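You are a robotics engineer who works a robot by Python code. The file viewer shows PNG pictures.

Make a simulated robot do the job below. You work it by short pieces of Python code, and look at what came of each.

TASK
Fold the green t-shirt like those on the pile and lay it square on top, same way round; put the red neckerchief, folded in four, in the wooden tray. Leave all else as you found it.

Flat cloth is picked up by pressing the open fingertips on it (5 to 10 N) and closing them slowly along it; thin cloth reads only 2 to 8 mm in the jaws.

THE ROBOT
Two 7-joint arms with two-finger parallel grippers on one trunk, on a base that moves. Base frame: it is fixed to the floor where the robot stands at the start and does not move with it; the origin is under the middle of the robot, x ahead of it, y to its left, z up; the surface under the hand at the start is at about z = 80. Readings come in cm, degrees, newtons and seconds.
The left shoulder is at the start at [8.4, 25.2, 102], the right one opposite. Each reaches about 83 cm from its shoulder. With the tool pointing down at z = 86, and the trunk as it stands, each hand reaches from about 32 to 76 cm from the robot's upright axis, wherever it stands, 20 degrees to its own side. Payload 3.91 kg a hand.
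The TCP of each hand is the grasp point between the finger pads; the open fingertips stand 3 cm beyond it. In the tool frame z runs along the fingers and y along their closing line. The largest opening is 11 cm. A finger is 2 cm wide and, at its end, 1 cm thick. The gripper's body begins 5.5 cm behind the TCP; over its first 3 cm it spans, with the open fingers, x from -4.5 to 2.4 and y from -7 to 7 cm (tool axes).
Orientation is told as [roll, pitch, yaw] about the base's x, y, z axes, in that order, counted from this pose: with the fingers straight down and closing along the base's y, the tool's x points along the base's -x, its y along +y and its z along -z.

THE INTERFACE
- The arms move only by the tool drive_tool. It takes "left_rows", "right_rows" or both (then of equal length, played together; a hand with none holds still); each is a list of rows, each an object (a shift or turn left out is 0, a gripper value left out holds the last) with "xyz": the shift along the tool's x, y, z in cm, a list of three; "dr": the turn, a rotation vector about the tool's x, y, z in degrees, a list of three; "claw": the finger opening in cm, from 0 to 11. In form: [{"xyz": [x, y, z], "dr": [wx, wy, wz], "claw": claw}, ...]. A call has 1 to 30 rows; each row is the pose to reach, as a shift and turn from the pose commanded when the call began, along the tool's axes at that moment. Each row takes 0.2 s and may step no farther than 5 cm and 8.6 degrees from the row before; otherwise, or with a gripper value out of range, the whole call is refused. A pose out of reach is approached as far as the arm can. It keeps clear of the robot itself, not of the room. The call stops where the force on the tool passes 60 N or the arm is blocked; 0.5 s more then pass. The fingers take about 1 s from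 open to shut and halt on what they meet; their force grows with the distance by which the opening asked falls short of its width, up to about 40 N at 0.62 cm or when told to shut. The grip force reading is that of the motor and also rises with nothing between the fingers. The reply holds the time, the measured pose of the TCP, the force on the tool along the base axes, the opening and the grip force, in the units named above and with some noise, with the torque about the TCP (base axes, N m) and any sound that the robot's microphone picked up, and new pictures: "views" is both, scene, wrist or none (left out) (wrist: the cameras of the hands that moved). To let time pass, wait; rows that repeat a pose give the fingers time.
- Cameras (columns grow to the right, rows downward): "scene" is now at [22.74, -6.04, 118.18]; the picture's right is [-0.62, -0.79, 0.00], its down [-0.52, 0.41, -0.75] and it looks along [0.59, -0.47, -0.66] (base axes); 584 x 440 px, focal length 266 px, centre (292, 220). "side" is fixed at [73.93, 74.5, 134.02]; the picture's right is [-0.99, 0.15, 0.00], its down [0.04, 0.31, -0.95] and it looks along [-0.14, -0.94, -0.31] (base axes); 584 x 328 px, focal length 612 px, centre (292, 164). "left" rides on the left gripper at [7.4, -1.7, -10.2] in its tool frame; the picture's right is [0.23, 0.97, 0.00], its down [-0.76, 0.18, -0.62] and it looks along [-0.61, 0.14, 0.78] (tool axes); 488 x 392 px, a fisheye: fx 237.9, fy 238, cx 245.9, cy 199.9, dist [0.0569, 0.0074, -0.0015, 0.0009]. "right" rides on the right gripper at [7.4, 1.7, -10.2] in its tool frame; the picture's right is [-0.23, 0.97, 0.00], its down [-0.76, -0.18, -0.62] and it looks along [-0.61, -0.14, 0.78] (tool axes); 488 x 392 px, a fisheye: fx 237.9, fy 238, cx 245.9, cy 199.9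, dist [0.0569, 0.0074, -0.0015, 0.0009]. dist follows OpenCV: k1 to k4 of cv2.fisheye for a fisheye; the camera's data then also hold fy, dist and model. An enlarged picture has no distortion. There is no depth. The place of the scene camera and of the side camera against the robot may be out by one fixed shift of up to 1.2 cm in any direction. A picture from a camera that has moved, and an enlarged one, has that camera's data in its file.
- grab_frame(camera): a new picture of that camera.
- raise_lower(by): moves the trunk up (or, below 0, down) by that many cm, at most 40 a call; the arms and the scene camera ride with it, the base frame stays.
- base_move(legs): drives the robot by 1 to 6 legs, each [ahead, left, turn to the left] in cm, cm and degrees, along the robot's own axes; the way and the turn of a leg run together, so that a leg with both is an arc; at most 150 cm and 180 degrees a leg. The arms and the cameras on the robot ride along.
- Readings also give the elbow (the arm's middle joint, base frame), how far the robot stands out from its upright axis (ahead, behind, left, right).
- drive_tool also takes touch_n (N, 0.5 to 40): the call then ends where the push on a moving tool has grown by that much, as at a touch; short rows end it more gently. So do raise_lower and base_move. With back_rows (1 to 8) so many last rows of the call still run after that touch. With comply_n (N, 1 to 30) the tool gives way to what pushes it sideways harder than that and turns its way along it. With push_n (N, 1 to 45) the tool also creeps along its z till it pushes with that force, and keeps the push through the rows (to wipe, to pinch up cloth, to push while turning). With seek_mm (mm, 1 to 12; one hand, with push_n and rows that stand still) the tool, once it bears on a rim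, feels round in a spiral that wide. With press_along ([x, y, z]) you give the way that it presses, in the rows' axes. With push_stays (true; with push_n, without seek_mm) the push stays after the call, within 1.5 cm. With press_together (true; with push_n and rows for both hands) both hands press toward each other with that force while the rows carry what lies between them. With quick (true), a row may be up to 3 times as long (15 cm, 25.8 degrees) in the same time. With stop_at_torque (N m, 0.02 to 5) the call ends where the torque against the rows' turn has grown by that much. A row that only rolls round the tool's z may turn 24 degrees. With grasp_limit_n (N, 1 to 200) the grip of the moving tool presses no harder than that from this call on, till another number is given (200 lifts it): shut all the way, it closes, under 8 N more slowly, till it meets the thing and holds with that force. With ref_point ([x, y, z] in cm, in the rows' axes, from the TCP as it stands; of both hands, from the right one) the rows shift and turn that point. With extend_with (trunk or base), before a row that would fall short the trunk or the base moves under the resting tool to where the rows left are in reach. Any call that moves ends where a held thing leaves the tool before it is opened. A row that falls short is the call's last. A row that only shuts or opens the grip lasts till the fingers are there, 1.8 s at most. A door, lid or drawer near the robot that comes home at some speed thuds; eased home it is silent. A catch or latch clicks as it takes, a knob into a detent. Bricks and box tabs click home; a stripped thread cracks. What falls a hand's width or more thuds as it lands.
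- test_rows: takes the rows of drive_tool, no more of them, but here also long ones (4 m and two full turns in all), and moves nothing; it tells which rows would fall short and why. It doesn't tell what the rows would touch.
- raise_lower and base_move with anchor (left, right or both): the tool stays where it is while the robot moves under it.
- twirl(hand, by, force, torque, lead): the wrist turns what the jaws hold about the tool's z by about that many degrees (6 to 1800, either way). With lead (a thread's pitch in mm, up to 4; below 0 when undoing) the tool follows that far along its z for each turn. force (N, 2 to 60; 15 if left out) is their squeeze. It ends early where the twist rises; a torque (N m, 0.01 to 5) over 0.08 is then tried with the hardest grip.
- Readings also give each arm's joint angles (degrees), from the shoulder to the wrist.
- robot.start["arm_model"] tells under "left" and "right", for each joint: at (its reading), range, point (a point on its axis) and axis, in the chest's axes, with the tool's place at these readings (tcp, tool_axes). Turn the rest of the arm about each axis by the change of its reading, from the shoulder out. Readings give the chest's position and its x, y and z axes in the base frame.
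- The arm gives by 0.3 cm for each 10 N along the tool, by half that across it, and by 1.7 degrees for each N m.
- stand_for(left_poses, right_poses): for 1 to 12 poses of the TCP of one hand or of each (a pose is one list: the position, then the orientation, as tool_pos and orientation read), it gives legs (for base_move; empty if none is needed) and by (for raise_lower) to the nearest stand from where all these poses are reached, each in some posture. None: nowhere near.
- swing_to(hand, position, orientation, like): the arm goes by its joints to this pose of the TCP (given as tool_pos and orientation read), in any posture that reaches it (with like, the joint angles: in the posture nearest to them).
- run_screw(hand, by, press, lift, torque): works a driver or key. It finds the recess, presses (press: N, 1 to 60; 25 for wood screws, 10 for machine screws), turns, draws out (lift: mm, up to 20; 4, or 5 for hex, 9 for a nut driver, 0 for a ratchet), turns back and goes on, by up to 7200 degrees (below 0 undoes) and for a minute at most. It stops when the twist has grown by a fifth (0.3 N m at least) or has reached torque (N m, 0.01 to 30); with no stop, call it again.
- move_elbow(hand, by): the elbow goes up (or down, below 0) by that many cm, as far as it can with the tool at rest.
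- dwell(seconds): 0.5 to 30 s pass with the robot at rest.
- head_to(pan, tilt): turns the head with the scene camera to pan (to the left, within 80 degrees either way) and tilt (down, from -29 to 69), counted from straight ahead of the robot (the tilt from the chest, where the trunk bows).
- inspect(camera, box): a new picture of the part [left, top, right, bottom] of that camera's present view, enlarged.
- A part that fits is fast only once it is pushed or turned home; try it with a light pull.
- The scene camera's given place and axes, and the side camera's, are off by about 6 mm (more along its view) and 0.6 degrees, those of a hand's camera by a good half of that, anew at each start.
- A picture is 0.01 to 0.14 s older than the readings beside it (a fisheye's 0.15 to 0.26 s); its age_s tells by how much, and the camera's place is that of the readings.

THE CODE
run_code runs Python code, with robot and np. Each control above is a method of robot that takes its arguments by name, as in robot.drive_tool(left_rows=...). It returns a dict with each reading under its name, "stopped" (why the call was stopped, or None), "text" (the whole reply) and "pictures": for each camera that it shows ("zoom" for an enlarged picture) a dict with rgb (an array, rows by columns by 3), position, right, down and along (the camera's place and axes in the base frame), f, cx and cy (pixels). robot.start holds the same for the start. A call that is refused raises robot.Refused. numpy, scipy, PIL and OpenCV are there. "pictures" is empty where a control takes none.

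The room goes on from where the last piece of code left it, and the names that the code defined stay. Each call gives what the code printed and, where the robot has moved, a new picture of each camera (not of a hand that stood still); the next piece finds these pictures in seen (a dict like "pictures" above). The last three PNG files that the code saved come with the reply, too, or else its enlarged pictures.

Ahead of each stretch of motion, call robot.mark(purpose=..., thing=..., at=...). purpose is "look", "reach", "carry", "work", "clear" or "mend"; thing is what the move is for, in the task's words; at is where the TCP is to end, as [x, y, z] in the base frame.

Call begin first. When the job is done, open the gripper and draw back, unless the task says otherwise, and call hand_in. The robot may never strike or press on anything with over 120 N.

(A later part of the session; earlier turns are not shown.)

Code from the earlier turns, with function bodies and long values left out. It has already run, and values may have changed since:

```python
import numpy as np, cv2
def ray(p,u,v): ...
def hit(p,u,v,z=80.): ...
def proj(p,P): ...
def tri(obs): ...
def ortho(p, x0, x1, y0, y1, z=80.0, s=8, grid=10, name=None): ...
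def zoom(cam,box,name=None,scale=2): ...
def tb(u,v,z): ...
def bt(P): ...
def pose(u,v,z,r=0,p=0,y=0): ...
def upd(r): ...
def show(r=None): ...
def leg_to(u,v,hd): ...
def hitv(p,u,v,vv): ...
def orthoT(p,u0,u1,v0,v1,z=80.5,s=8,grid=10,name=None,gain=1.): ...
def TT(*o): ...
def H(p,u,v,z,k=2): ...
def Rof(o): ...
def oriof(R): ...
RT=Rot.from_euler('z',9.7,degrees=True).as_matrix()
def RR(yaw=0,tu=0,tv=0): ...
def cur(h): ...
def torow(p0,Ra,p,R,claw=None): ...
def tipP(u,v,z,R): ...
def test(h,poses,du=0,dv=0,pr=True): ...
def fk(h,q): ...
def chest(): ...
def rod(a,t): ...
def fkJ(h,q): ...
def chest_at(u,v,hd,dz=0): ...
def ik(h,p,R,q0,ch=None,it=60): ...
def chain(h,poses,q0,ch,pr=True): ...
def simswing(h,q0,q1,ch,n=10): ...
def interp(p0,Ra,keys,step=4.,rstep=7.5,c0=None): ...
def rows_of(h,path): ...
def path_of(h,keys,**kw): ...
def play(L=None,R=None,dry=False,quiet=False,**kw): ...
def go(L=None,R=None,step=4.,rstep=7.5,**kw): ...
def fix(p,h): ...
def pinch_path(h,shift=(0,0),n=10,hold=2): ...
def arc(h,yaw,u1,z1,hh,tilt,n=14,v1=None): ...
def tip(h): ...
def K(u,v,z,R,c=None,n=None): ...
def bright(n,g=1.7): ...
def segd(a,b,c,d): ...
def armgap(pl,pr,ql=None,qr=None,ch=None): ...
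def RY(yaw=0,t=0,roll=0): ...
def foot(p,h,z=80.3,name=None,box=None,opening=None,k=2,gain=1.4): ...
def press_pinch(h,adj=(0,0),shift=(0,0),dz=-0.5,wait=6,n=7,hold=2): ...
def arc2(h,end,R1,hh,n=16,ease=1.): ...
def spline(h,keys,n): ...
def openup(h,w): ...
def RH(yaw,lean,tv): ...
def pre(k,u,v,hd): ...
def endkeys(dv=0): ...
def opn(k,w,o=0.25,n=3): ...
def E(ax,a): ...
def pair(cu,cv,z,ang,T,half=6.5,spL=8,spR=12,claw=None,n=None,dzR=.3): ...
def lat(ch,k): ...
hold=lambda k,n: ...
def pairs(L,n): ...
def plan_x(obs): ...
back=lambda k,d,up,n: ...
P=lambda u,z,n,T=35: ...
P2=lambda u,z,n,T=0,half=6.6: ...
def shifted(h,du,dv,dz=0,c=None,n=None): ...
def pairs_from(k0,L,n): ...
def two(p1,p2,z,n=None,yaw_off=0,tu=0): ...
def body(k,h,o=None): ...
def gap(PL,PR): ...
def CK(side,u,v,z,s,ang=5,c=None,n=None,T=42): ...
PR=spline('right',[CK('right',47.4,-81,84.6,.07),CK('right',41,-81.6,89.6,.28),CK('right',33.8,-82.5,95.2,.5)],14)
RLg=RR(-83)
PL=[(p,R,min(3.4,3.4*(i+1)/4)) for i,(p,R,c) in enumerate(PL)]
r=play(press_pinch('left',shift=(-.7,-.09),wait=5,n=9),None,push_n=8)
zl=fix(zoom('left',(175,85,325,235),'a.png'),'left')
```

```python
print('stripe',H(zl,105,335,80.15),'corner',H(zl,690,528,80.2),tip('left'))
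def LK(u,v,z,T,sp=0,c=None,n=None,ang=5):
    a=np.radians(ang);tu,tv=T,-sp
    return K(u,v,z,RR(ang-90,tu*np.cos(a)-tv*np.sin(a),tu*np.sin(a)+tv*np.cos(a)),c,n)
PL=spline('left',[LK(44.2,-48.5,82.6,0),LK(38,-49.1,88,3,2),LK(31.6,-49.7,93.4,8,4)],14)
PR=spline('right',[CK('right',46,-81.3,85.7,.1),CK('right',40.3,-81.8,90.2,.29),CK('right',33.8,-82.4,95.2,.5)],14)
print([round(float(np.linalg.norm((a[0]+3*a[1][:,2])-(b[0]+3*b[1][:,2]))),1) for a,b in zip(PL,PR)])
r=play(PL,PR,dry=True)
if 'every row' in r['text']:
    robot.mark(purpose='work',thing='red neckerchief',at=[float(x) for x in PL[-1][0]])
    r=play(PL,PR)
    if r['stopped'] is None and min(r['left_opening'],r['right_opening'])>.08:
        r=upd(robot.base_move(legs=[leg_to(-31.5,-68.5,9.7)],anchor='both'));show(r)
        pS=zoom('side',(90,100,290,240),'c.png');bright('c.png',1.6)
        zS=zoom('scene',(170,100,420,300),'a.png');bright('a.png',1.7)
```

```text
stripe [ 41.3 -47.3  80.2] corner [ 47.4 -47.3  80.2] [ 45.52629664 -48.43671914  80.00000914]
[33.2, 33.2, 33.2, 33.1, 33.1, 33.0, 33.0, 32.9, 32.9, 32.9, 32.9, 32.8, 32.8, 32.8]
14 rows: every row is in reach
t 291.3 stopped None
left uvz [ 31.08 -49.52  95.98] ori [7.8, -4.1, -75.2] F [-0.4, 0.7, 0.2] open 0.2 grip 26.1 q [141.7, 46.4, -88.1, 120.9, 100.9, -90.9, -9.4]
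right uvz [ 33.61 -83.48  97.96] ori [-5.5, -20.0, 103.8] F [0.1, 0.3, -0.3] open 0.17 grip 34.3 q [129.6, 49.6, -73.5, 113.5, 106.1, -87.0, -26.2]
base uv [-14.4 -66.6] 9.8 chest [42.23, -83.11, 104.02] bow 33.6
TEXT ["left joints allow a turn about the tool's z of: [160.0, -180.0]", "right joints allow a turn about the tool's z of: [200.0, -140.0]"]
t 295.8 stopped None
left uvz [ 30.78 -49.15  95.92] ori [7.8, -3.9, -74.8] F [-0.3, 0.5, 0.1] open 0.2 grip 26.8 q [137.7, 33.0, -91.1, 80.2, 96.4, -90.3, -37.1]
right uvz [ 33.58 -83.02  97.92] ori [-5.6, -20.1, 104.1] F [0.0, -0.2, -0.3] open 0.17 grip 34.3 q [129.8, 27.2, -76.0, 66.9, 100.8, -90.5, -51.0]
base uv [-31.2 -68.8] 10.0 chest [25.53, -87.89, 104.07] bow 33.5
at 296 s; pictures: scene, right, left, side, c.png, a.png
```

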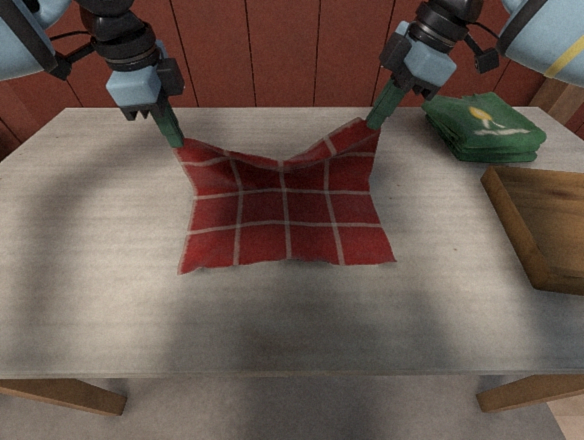

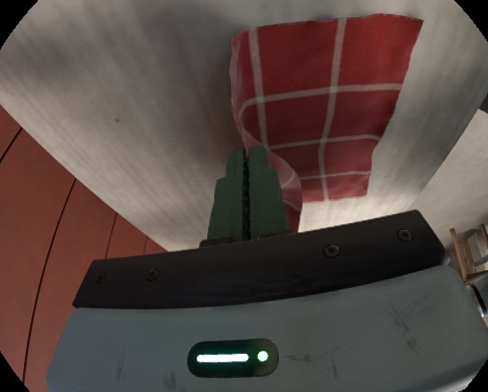

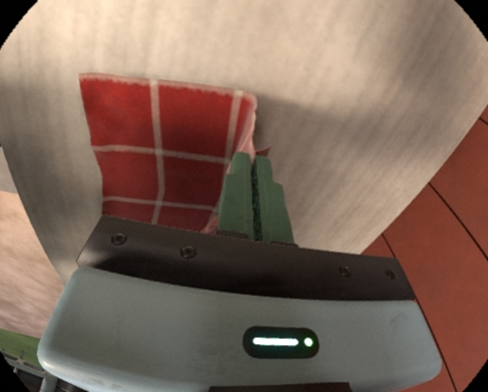

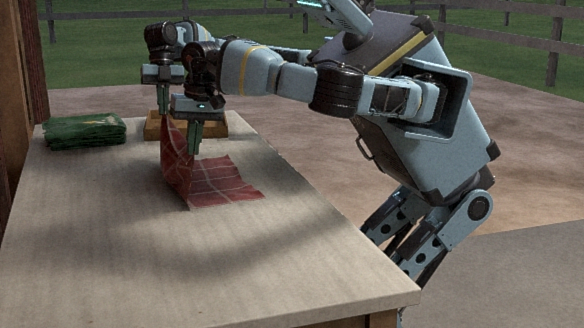

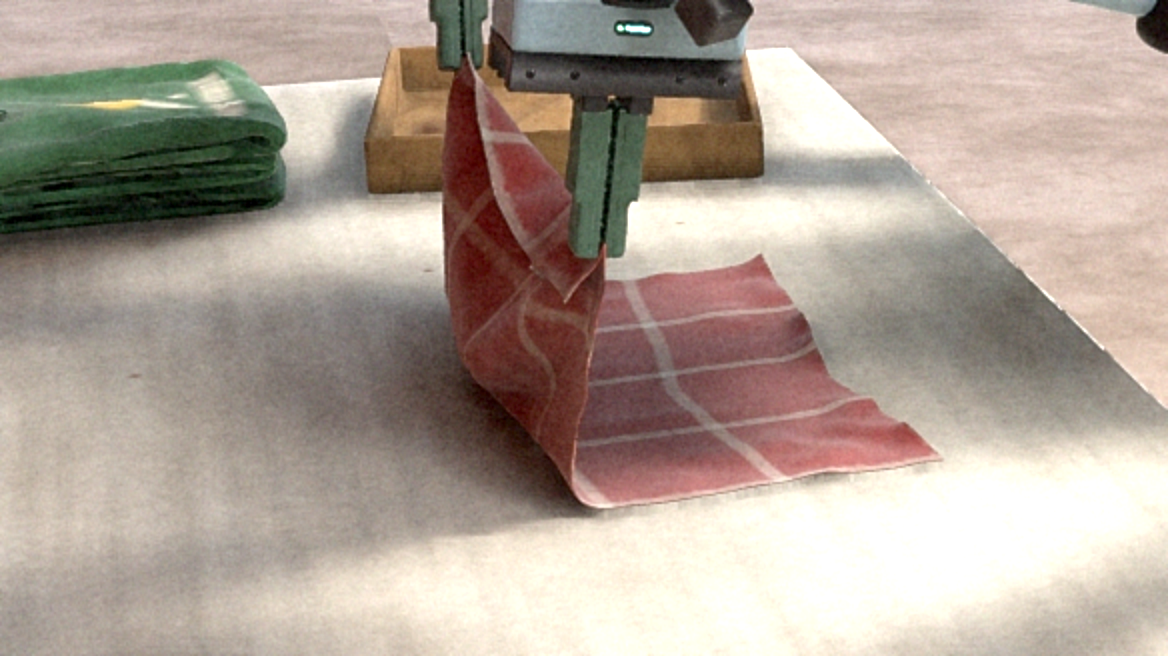

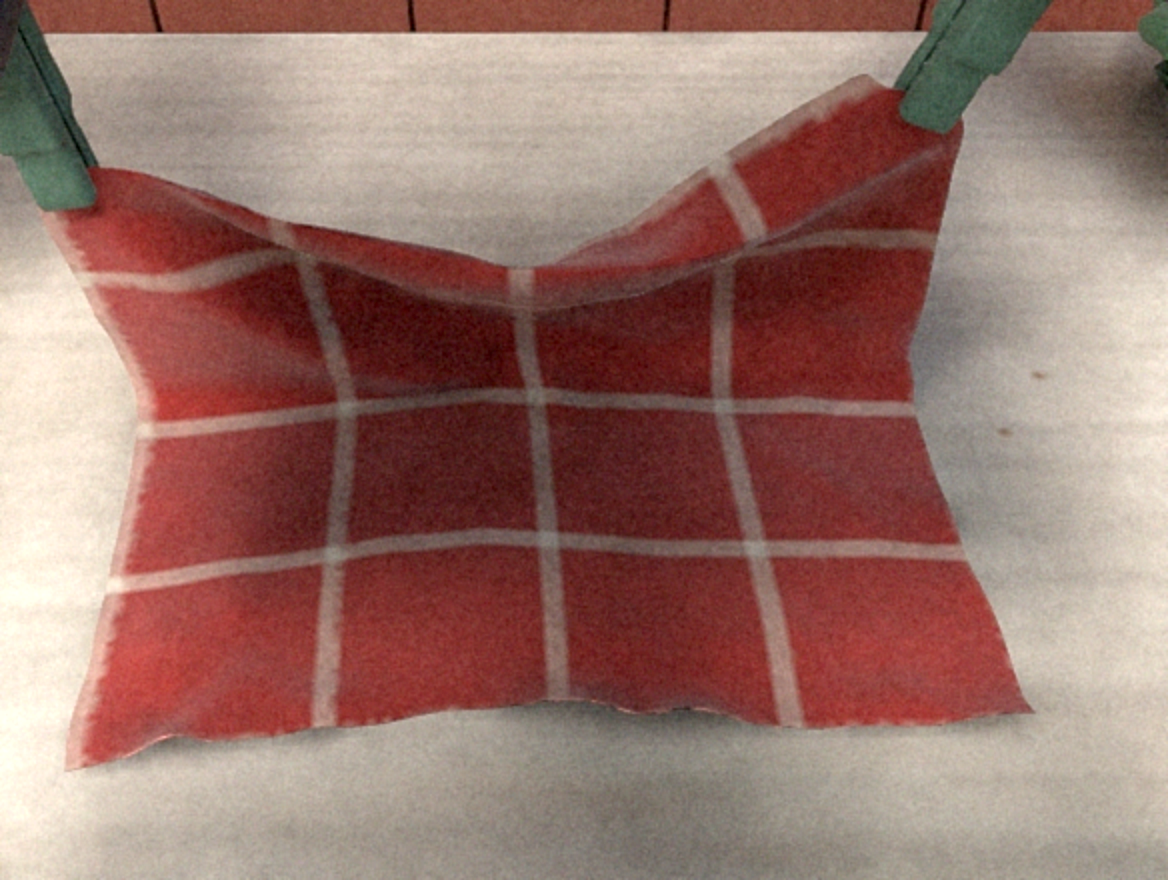

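```python
zl=fix(zoom('left',(60,50,300,250),'a.png'),'left');bright('a.png',1.3)
zr=fix(zoom('right',(210,0,450,220),'b.png'),'right');bright('b.png',1.7)
zc=zoom('scene',(320,95,410,163),'c.png');bright('c.png',1.8)
print('A',H(zS,66,770,80.2),'D',H(zS,1033,712,80.8),'mid L',H(zS,140,432,80.3),'mid R',H(zS,915,410,80.3))
print(tip('left'),tip('right'))
```

```text
A [ 14.5 -49.9  80.2] D [ 16.9 -85.8  80.8] mid L [ 32.4 -48.1  80.3] mid R [ 34.3 -84.8  80.3]
[ 31.2036657  -49.31079594  92.95463937] [ 33.79610799 -81.96970414  95.11616301]
at 296 s; pictures: a.png, b.png, c.png
```

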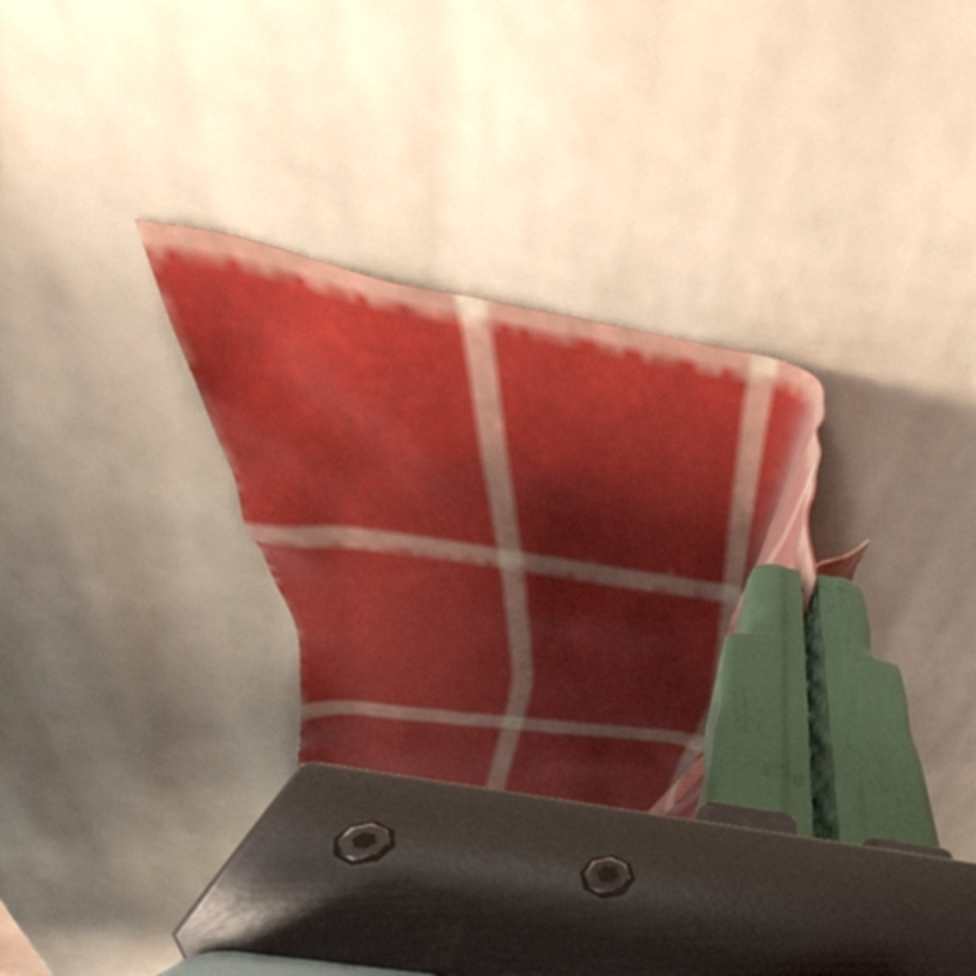

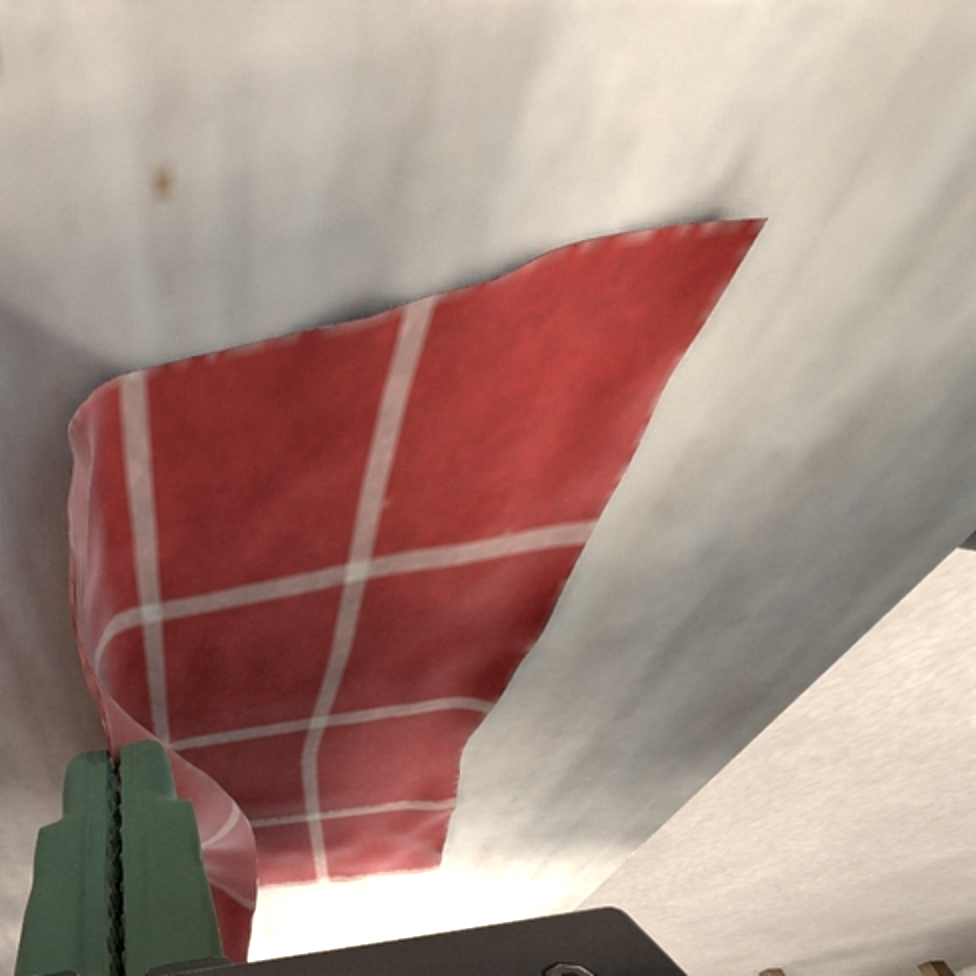

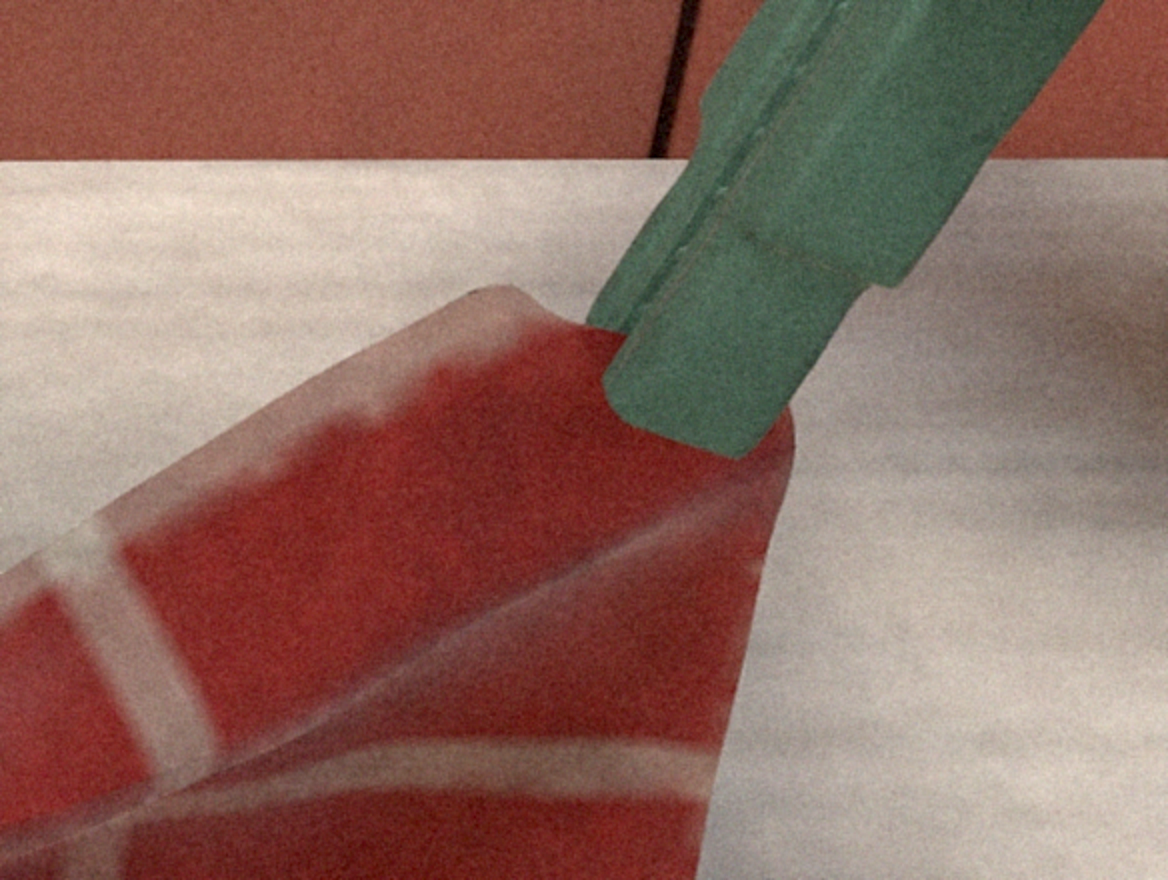

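```python
A=H(zl,135,220,80.15);D=H(zr,767,218,80.9);print(A,D,H(zl,765,357,80.2),H(zr,133,373,80.5))
up=np.array([np.cos(np.radians(5)),np.sin(np.radians(5))]);vp=np.array([-up[1],up[0]])
tL=A[:2]+4.0*up-0.9*vp;tR=D[:2]+2.6*up+1.4*vp;print(tL,tR,np.linalg.norm(tL-tR))
def mix(a,b,s): return a+(b-a)*s
l0=tip('left')[:2];r0=tip('right')[:2]
kl=[LK(*mix(l0,tL,.35),89.8,20,3),LK(*mix(l0,tL,.7),85.6,32,2),LK(*tL,81.5,42,0)]
kr=[CK('right',*(mix(r0,tR,.35)+[0,-.4]),91.3,.66),CK('right',*(mix(r0,tR,.7)+[0,-.2]),86.5,.83),CK('right',*tR,81.8,.95)]
PL=spline('left',kl,14);PR=spline('right',kr,14)
print([round(float(np.linalg.norm((a[0]+3*a[1][:,2])-(b[0]+3*b[1][:,2]))),1) for a,b in zip(PL,PR)])
r=play(PL,PR,dry=True)
```

```text
[ 14.2 -50.   80.2] [ 15.5 -85.7  80.9] [ 31.4 -48.4  80.2] [ 33.  -85.1  80.5]
[ 18.26321896 -50.54795226] [ 17.96808818 -84.07872249] 33.53206904862485
[33.0, 33.1, 33.3, 33.4, 33.4, 33.5, 33.5, 33.5, 33.5, 33.5, 33.5, 33.5, 33.5, 33.5]
14 rows: every row is in reach
at 296 s; pictures: scene, side
```

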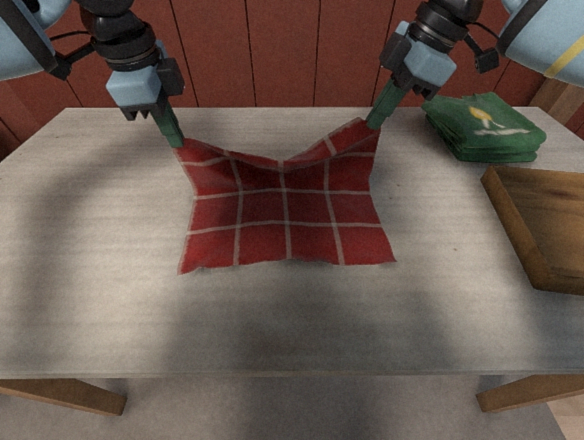

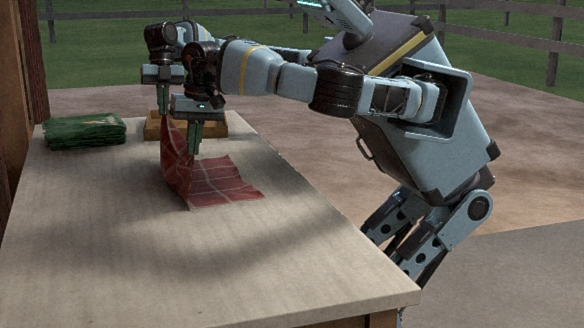

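```python
kl=[LK(*mix(l0,tL,.35),90.9,18,3),LK(*mix(l0,tL,.7),87.2,30,2),LK(*mix(l0,tL,.93),83.4,39,1),LK(*tL,81.5,42,0)]
kr=[CK('right',*(mix(r0,tR,.35)+[0,-.4]),92.5,.65),CK('right',*(mix(r0,tR,.7)+[0,-.2]),88,.8),CK('right',*mix(r0,tR,.93),83.8,.91),CK('right',*tR,81.8,.95)]
PL=spline('left',kl,14);PR=spline('right',kr,14)
r=play(PL,PR,dry=True)
if 'every row' in r['text']:
    robot.mark(purpose='work',thing='red neckerchief',at=[float(x) for x in PL[-1][0]])
    r=play(PL,PR)
    pS=zoom('side',(140,140,290,224),'c.png');bright('c.png',1.6)
    zS=zoom('scene',(170,150,420,300),'a.png');bright('a.png',1.8)
```

```text
14 rows: every row is in reach
t 299.4 stopped None
left uvz [ 16.18 -50.67  83.72] ori [41.9, -0.2, -75.5] F [-0.7, 1.6, 0.3] open 0.2 grip 26.2 q [128.2, 45.9, -106.0, 138.3, 40.5, -86.5, 12.6]
right uvz [ 16.72 -85.47  84.17] ori [-39.1, -4.3, 144.6] F [0.4, -0.1, 0.1] open 0.17 grip 34.1 q [106.3, 62.5, -78.1, 130.8, 67.7, -55.0, -61.7]
base uv [-31.2 -68.8] 10.0 chest [25.5, -87.9, 104.13] bow 33.5
TEXT ["left joints allow a turn about the tool's z of: [210.0, -260.0]", "right joints allow a turn about the tool's z of: [240.0, -110.0]"]
at 300 s; pictures: scene, right, left, side, c.png, a.png
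```

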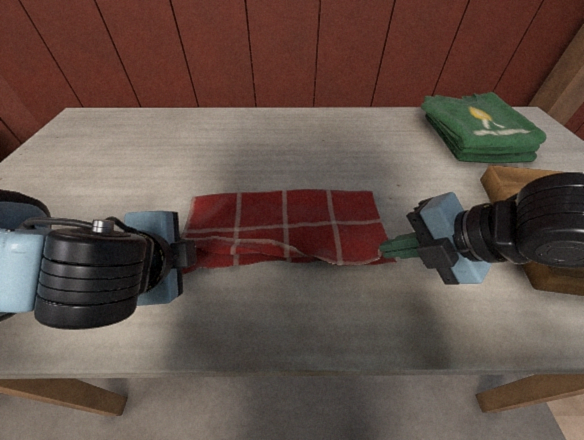

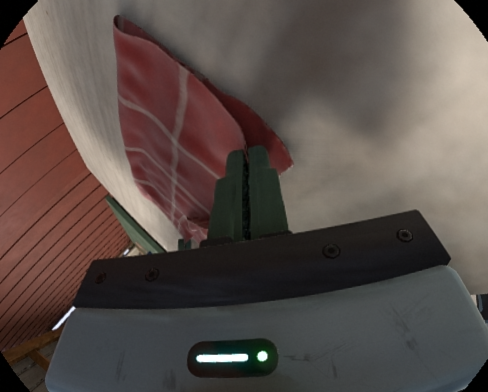

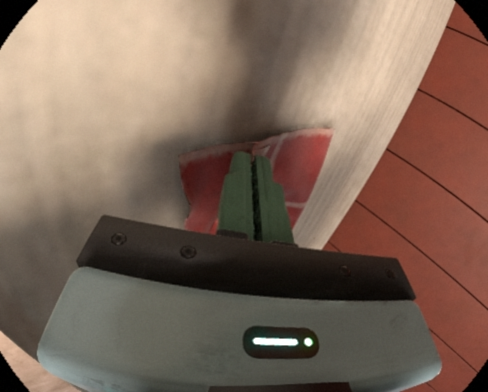

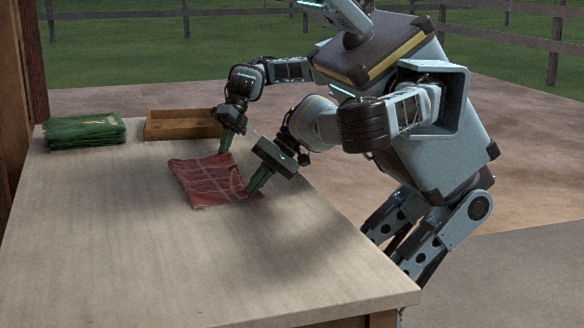

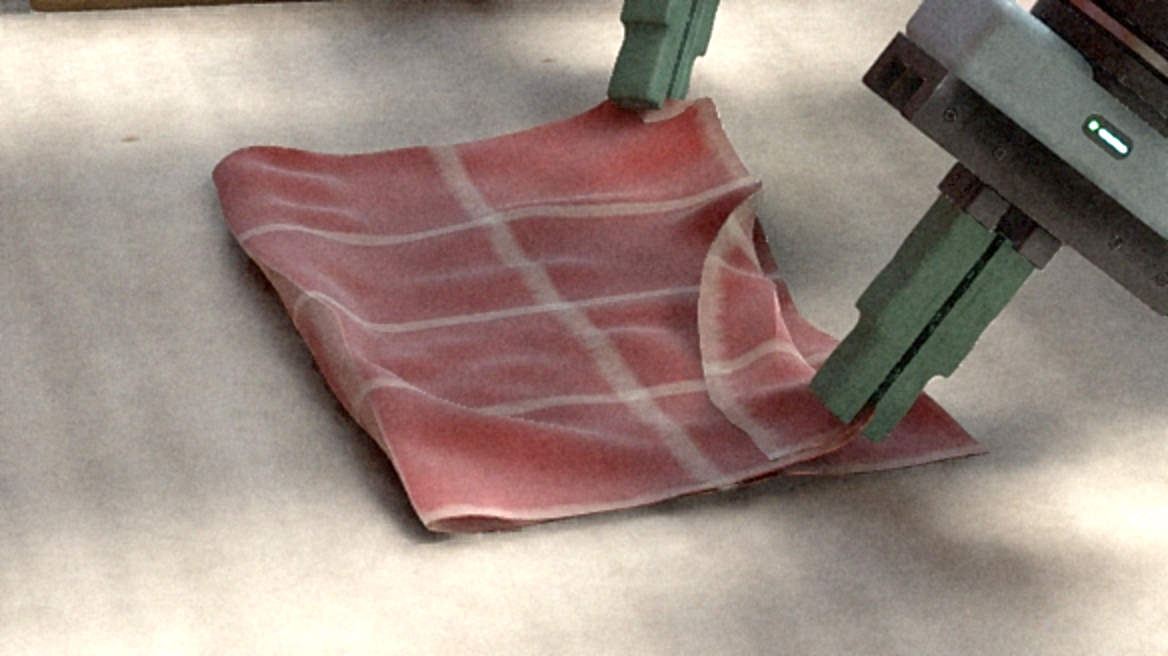

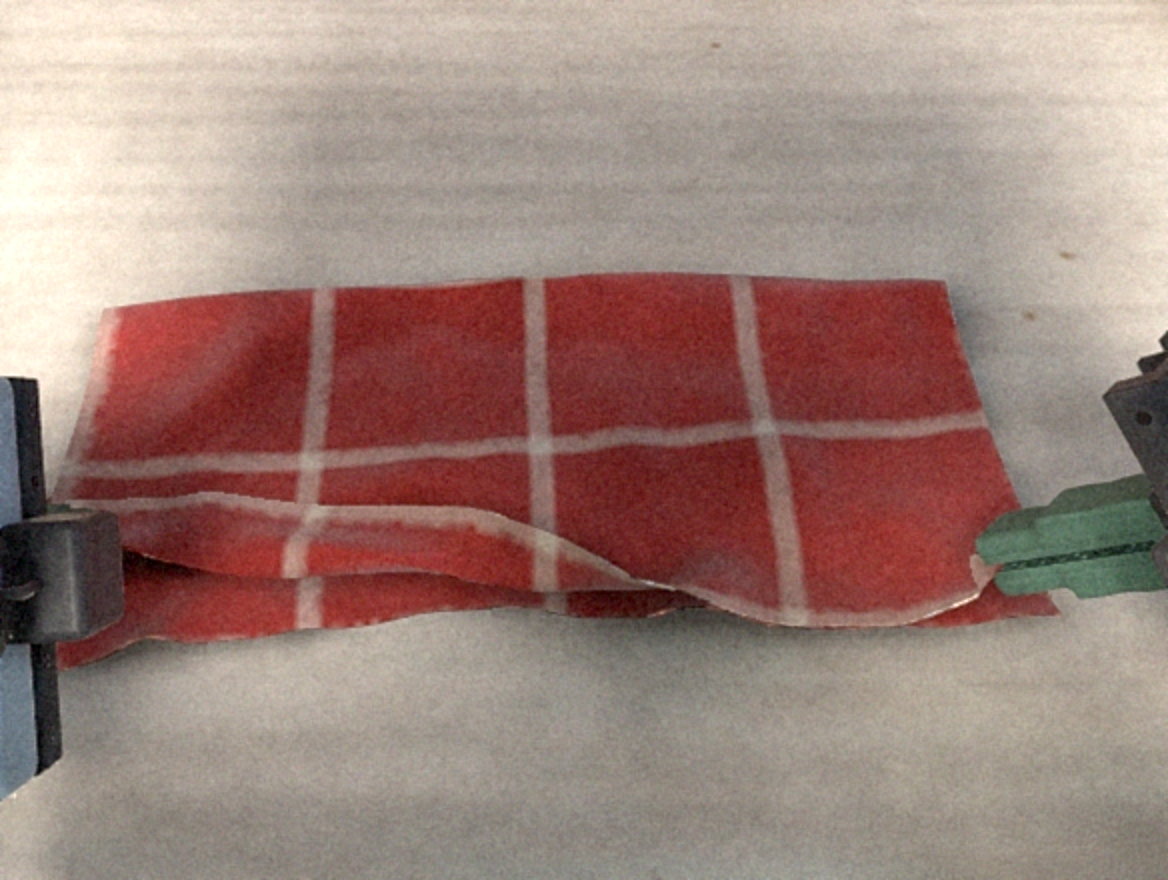

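```python
oL=openup('left',1.5);oR=openup('right',1.5)
def back(k,d,dz,Rn=None,n=3):
    t=k[0]+3*k[1][:,2];Rn=k[1] if Rn is None else Rn
    t=t-d*k[1][:,2]+np.array([0,0,dz]);return (t-3*Rn[:,2],Rn,k[2],n)
bL=back(oL,2.6,.8,RR(-85,33,3));bR=back(oR,2.6,.8,CK('right',0,0,0,.85)[1])
r=go([oL,bL],[oR,bR],dry=True)
if 'every row' in r['text']:
    robot.mark(purpose='clear',thing='red neckerchief',at=[float(x) for x in bL[0]])
    r=go([oL,bL],[oR,bR])
    pS=zoom('side',(140,140,290,224),'c.png');bright('c.png',1.6)
    zS=zoom('scene',(170,150,420,300),'a.png');bright('a.png',1.8)
    orthoT(zS,10,40,-90,-44,z=80.5,s=22,grid=2,name='b.png',gain=1.8)
```

```text
6 rows: every row is in reach
t 301.2 stopped None
left uvz [ 15.3  -50.88  87.2 ] ori [33.2, 0.4, -75.2] F [-0.6, 1.5, 0.2] open 1.51 grip 0.1 q [133.2, 46.2, -99.6, 136.4, 59.1, -87.1, 7.0]
right uvz [ 16.27 -86.35  87.5 ] ori [-33.6, -10.4, 137.4] F [0.1, 0.0, -0.1] open 1.48 grip 0.0 q [110.9, 62.3, -74.7, 129.8, 78.6, -62.8, -55.8]
base uv [-31.2 -68.8] 10.0 chest [25.49, -87.91, 104.12] bow 33.5
TEXT ["left joints allow a turn about the tool's z of: [190.0, -180.0]", "right joints allow a turn about the tool's z of: [230.0, -110.0]"]
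at 301 s; pictures: scene, right, left, side, c.png, a.png, b.png
```

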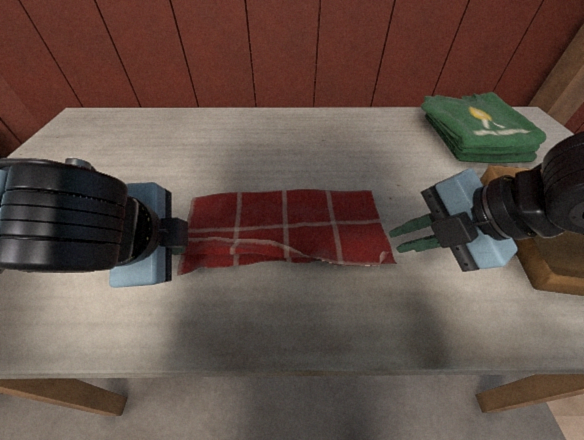

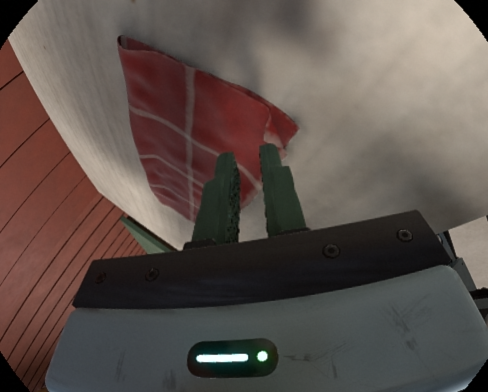

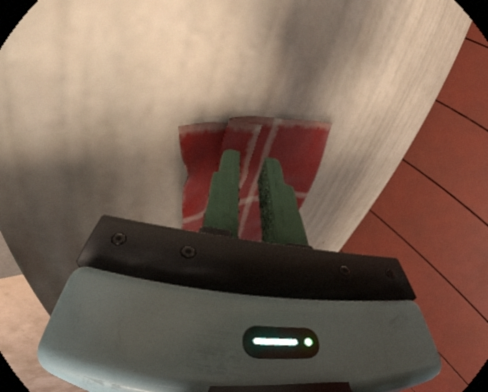

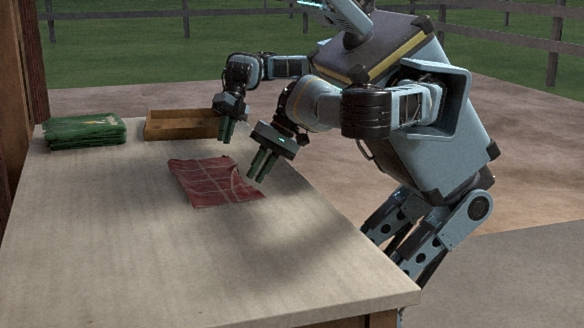

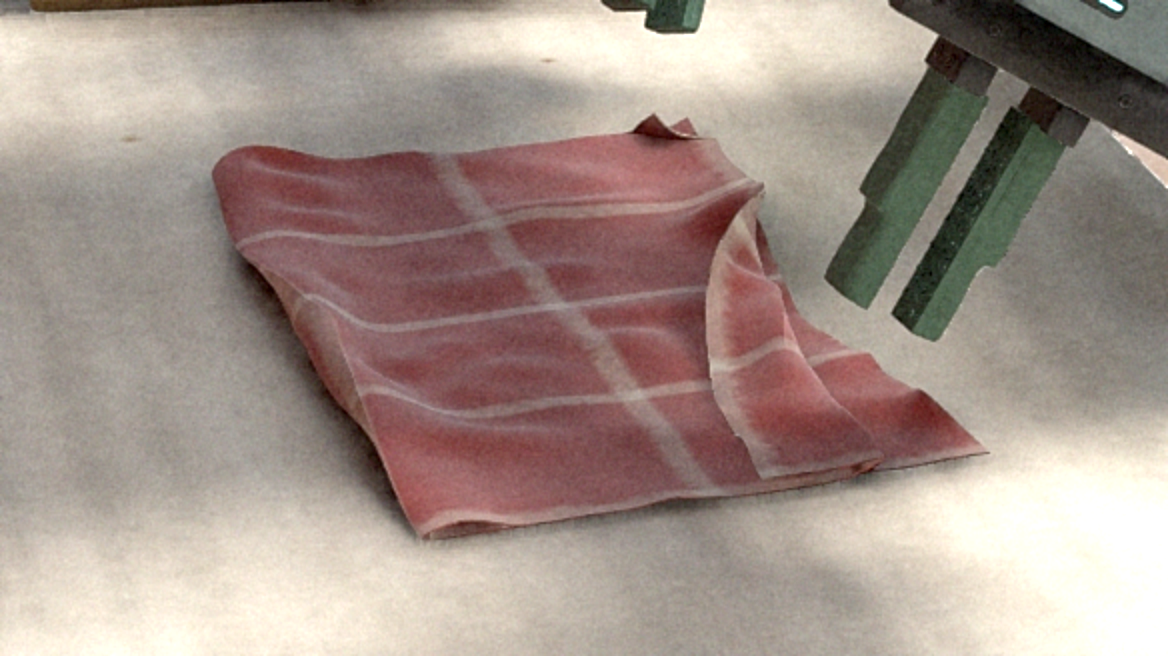

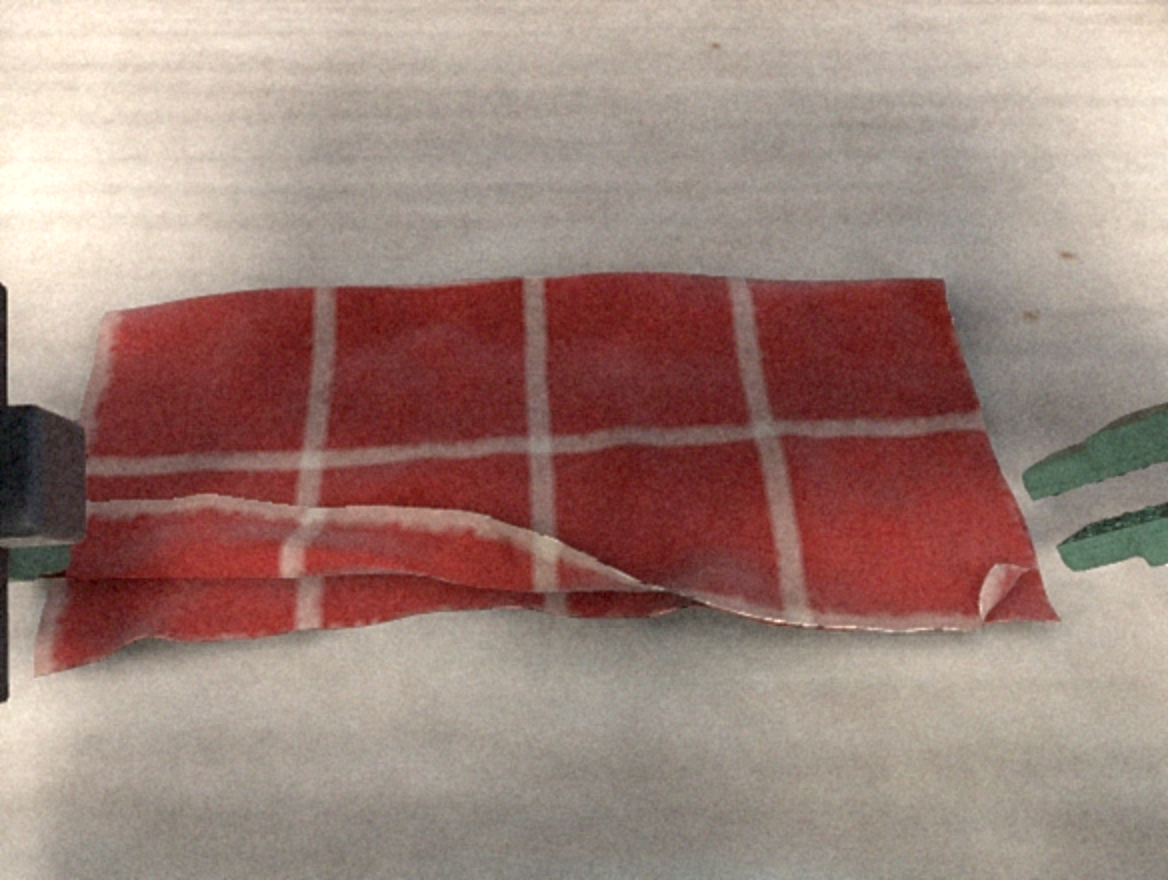

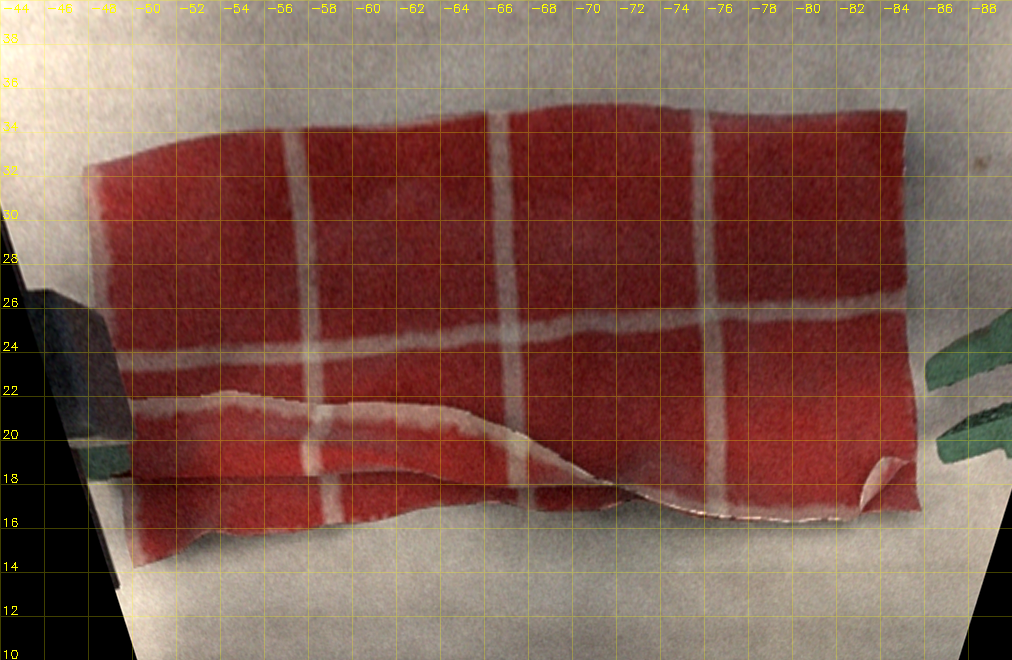

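```python
sL0=two((22.6,-52.3),(23.2,-63.2),80.75,tu=22);sL1=two((11.5,-52.4),(12.3,-63.6),80.6,tu=15)
for yaw,tu,tv,u,v in[(180,-20,15,29.5,-59.5),(150,-20,18,29.5,-59.5),(135,-22,22,29.5,-59.5),(165,-25,18,29.5,-59.5),(120,-25,25,29.5,-60)]:
    k=K(u,v,81.2,RR(yaw,tu,tv),0);print(yaw,tu,tv,gap([sL0],[k]),end=' ');armgap(sL0,k)
```

```text
180 -20 15 [3.0] err 0.0 1.6 [125.  32. -95. 113.  68. -82.  85.] [ 122.  -20.  -88.   11.  111.  -95. -147.] fore-fore 16.4 foreL-handR 20.6 handL-foreR 16.2 hand-hand 9.1
150 -20 18 [1.7] err 0.0 1.2 [125.  32. -95. 113.  68. -82.  85.] [ 122.  -19.  -89.   11.  114.  -94. -118.] fore-fore 17.0 foreL-handR 21.1 handL-foreR 16.8 hand-hand 9.1
135 -22 22 [0.8] err 0.0 1.3 [125.  32. -95. 113.  68. -82.  85.] [ 121.  -18.  -87.   11.  116.  -94. -105.] fore-fore 18.2 foreL-handR 21.8 handL-foreR 17.9 hand-hand 9.3
165 -25 18 [3.8] err 0.0 2.5 [125.  32. -95. 113.  68. -82.  85.] [ 122.  -19.  -90.   11.  116.  -96. -133.] fore-fore 17.6 foreL-handR 21.5 handL-foreR 17.3 hand-hand 9.4
120 -25 25 [1.7] err 0.0 1.5 [125.  32. -95. 113.  68. -82.  85.] [120. -16. -86.  11. 118. -95. -91.] fore-fore 19.5 foreL-handR 22.6 handL-foreR 19.1 hand-hand 9.6
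at 301 s; pictures: none, as the robot has not moved
```

```python
def F2(u,v,z,side,tv,lean,c=None,n=None,ang=3):
    return K(u,v,z,RT@E('z',ang)@RT.T@RH(-180 if side=='far' else 0,lean,tv),c,n)
for b in[(-24,-60),(-22,-60)]:
    ch=chest_at(*b,9.7);print(b)
    k=K(29.5,-59.5,81.2,RR(170,-24,16),0);print(gap([sL0],[k]),end=' ');armgap(sL0,k,ch=ch);armgap(sL1,k,ch=ch)
    ql=qr=None
    for v,z,tv in[(-51,80.2,0),(-59,88,0),(-67,95,8),(-71,93,16)]:
        a=F2(30,v+1,z,'far',tv,-3);c=F2(16,v,z,'near',tv,10);print(v,gap([a],[c]),end=' ');ql,qr=armgap(a,c,ql,qr,ch=ch)
    ch=chest_at(b[0],-82,9.7)
    for v,z,tv in[(-67,95,8),(-71,93,16),(-77,88,30),(-83,81.8,42),(-85,84.5,36)]:
        a=F2(32,v+1,z,'far',tv,-3);c=F2(17.5,v,z,'near',tv,10);print(v,gap([a],[c]),end=' ');ql,qr=armgap(a,c,ql,qr,ch=ch)
```

```text
(-24, -60)
[3.9] err 0.0 0.0 [ 131.   18. -100.  118.   70.  -84.  105.] [ 122.   10.  -92.   63.  118.  -89. -118.] fore-fore 22.6 foreL-handR 22.3 handL-foreR 21.6 hand-hand 9.3
err 0.0 0.0 [ 134.   14. -100.  131.   79.  -85.  122.] [ 122.   10.  -92.   63.  118.  -89. -118.] fore-fore 28.6 foreL-handR 29.9 handL-foreR 28.0 hand-hand 19.7
-51 [3.8] err 0.0 0.0 [ 130.   25.  -99.   90.   98.  -84. -113.] [130.  -1. -97. 104.  84. -84. 103.] fore-fore 17.0 foreL-handR 16.9 handL-foreR 18.9 hand-hand 14.7
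-59 [3.8] err 0.0 0.0 [ 138.   12.  -98.   80.  107.  -88. -111.] [140.  13. -92. 116.  94. -86. 100.] fore-fore 17.2 foreL-handR 17.1 handL-foreR 19.0 hand-hand 14.7
-67 [3.8] err 0.0 0.0 [ 148.  -10. -104.   53.  119.  -98. -117.] [141.  33. -81. 126. 102. -88.  92.] fore-fore 16.3 foreL-handR 15.9 handL-foreR 19.0 hand-hand 14.7
-71 [3.8] err 4.5 0.0 [ 138.  -21.  -92.   31.   98. -111. -121.] [134.  46. -78. 132.  99. -83.  87.] fore-fore 19.3 foreL-handR 18.1 handL-foreR 21.6 hand-hand 14.7
-67 [4.3] err 0.0 0.0 [ 150.   24. -106.   81.  112.  -97. -124.] [142.  -6. -84.  90.  97. -87.  96.] fore-fore 15.3 foreL-handR 15.0 handL-foreR 19.5 hand-hand 15.2
-71 [4.3] err 0.0 0.0 [ 150.   13. -112.   76.  113.  -98. -121.] [135.   6. -82. 105.  91. -81.  99.] fore-fore 15.9 foreL-handR 15.5 handL-foreR 19.5 hand-hand 15.2
-77 [4.3] err 0.0 0.0 [ 146.   -7. -122.   61.  115. -101. -120.] [122.  25. -80. 123.  79. -70.  99.] fore-fore 16.1 foreL-handR 15.5 handL-foreR 19.5 hand-hand 15.2
-83 [4.3] err 4.9 0.0 [ 126.  -21. -115.   30.   92. -113. -126.] [105.  43. -80. 131.  72. -54.  88.] fore-fore 19.4 foreL-handR 16.7 handL-foreR 22.6 hand-hand 15.2
-85 [4.3] err 4.4 0.0 [ 130.  -21. -110.   30.   93. -113. -126.] [110.  44. -77. 132.  78. -63.  88.] fore-fore 19.0 foreL-handR 16.8 handL-foreR 22.3 hand-hand 15.2
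(-22, -60)
[3.9] err 0.0 0.0 [ 132.   17. -101.  121.   71.  -84.  109.] [ 122.   13.  -91.   70.  117.  -88. -114.] fore-fore 23.3 foreL-handR 22.3 handL-foreR 22.1 hand-hand 9.3
err 0.0 0.0 [ 135.   12. -100.  134.   79.  -85.  126.] [ 122.   13.  -91.   70.  117.  -88. -114.] fore-fore 29.8 foreL-handR 29.7 handL-foreR 29.0 hand-hand 19.7
-51 [3.8] err 0.0 0.0 [ 130.   26.  -99.   95.   97.  -84. -109.] [131.  -2. -97. 107.  84. -84. 107.] fore-fore 17.5 foreL-handR 17.4 handL-foreR 18.8 hand-hand 14.7
-59 [3.8] err 0.0 0.0 [ 138.   13.  -98.   85.  107.  -88. -107.] [140.  12. -91. 120.  95. -87. 104.] fore-fore 17.8 foreL-handR 17.6 handL-foreR 18.9 hand-hand 14.7
-67 [3.8] err 0.0 0.0 [ 148.   -8. -103.   60.  119.  -98. -112.] [142.  33. -80. 129. 103. -88.  96.] fore-fore 17.1 foreL-handR 16.7 handL-foreR 19.0 hand-hand 14.7
-71 [3.8] err 1.5 0.0 [ 141.  -21.  -97.   40.  106. -109. -116.] [134.  47. -77. 136. 100. -83.  90.] fore-fore 17.7 foreL-handR 16.8 handL-foreR 19.9 hand-hand 14.7
-67 [4.3] err 0.0 0.0 [ 150.   26. -105.   86.  112.  -97. -120.] [143.  -6. -83.  94.  98. -87.  99.] fore-fore 16.1 foreL-handR 15.7 handL-foreR 19.5 hand-hand 15.2
-71 [4.3] err 0.0 0.0 [ 151.   15. -110.   82.  113.  -98. -117.] [136.   6. -82. 108.  91. -82. 103.] fore-fore 16.7 foreL-handR 16.2 handL-foreR 19.4 hand-hand 15.2
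-77 [4.3] err 0.0 0.0 [ 148.   -5. -121.   68.  116. -100. -115.] [122.  25. -81. 126.  78. -70. 103.] fore-fore 16.9 foreL-handR 16.4 handL-foreR 19.5 hand-hand 15.2
-83 [4.3] err 2.2 0.0 [ 129.  -21. -117.   39.   99. -113. -120.] [105.  44. -80. 135.  69. -55.  92.] fore-fore 18.3 foreL-handR 16.5 handL-foreR 21.0 hand-hand 15.2
-85 [4.3] err 1.5 0.0 [ 132.  -21. -112.   40.   99. -113. -119.] [110.  44. -77. 136.  76. -63.  92.] fore-fore 17.7 foreL-handR 16.2 handL-foreR 20.5 hand-hand 15.2
at 301 s; pictures: none, as the robot has not moved
```

```python
Rq=RR(170,-24,16)
pinR=K(29.3,-59.3,81.3,Rq,0.0)
hL=two((21.6,-52.3),(22.2,-63.2),85,tu=22);hR=K(32,-63,86,Rq,0.0)
B1=(-22,-63,9.7)
pL=pre(hL,*B1);pR=pre(hR,*B1)
print(bt(pL[0]),bt(pR[0]))
ch=chest();armgap(pL,pR)
PL=spline('left',[pL],14);PR=spline('right',[K(21,-78,88,RR(148,0,22),.5),pR],14)
print(gap(PL,PR));r=play(PL,PR,dry=True)
```

```text
[ 11.5851334  -63.29867698  87.78155156] [ 24.0447001  -69.28633786  88.62779902]
err 0.0 0.0 [137.  23. -98. 127.  77. -86. 107.] [ 128.   10.  -93.   62.  123.  -92. -118.] fore-fore 27.3 foreL-handR 25.9 handL-foreR 26.1 hand-hand 13.8
[23.3, 21.6, 19.8, 18.0, 16.2, 14.5, 12.9, 11.6, 10.5, 9.6, 9.0, 8.6, 8.2, 7.6]
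14 rows: every row is in reach
at 301 s; pictures: scene, side
```

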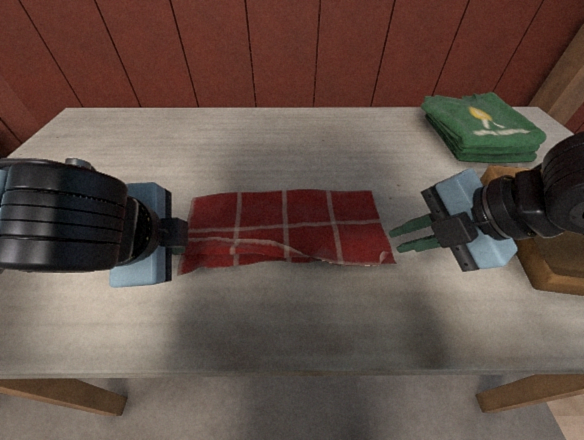

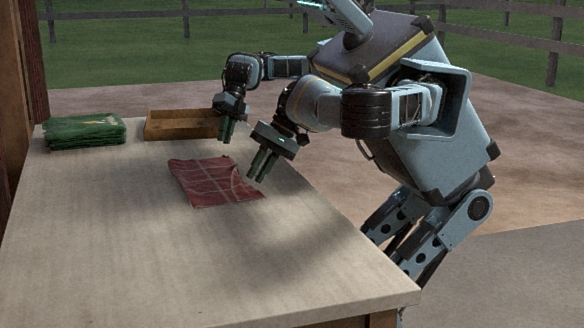

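```python
zr=fix(zoom('right',(215,70,325,180),'a.png'),'right');bright('a.png',1.9)
zc=zoom('scene',(345,225,425,285),'b.png');bright('b.png',2)
orthoT(zr,11,25,-90,-76,z=80.7,s=60,grid=1,name='c.png',gain=1.9)
```

```text
at 301 s; pictures: a.png, b.png, c.png
```

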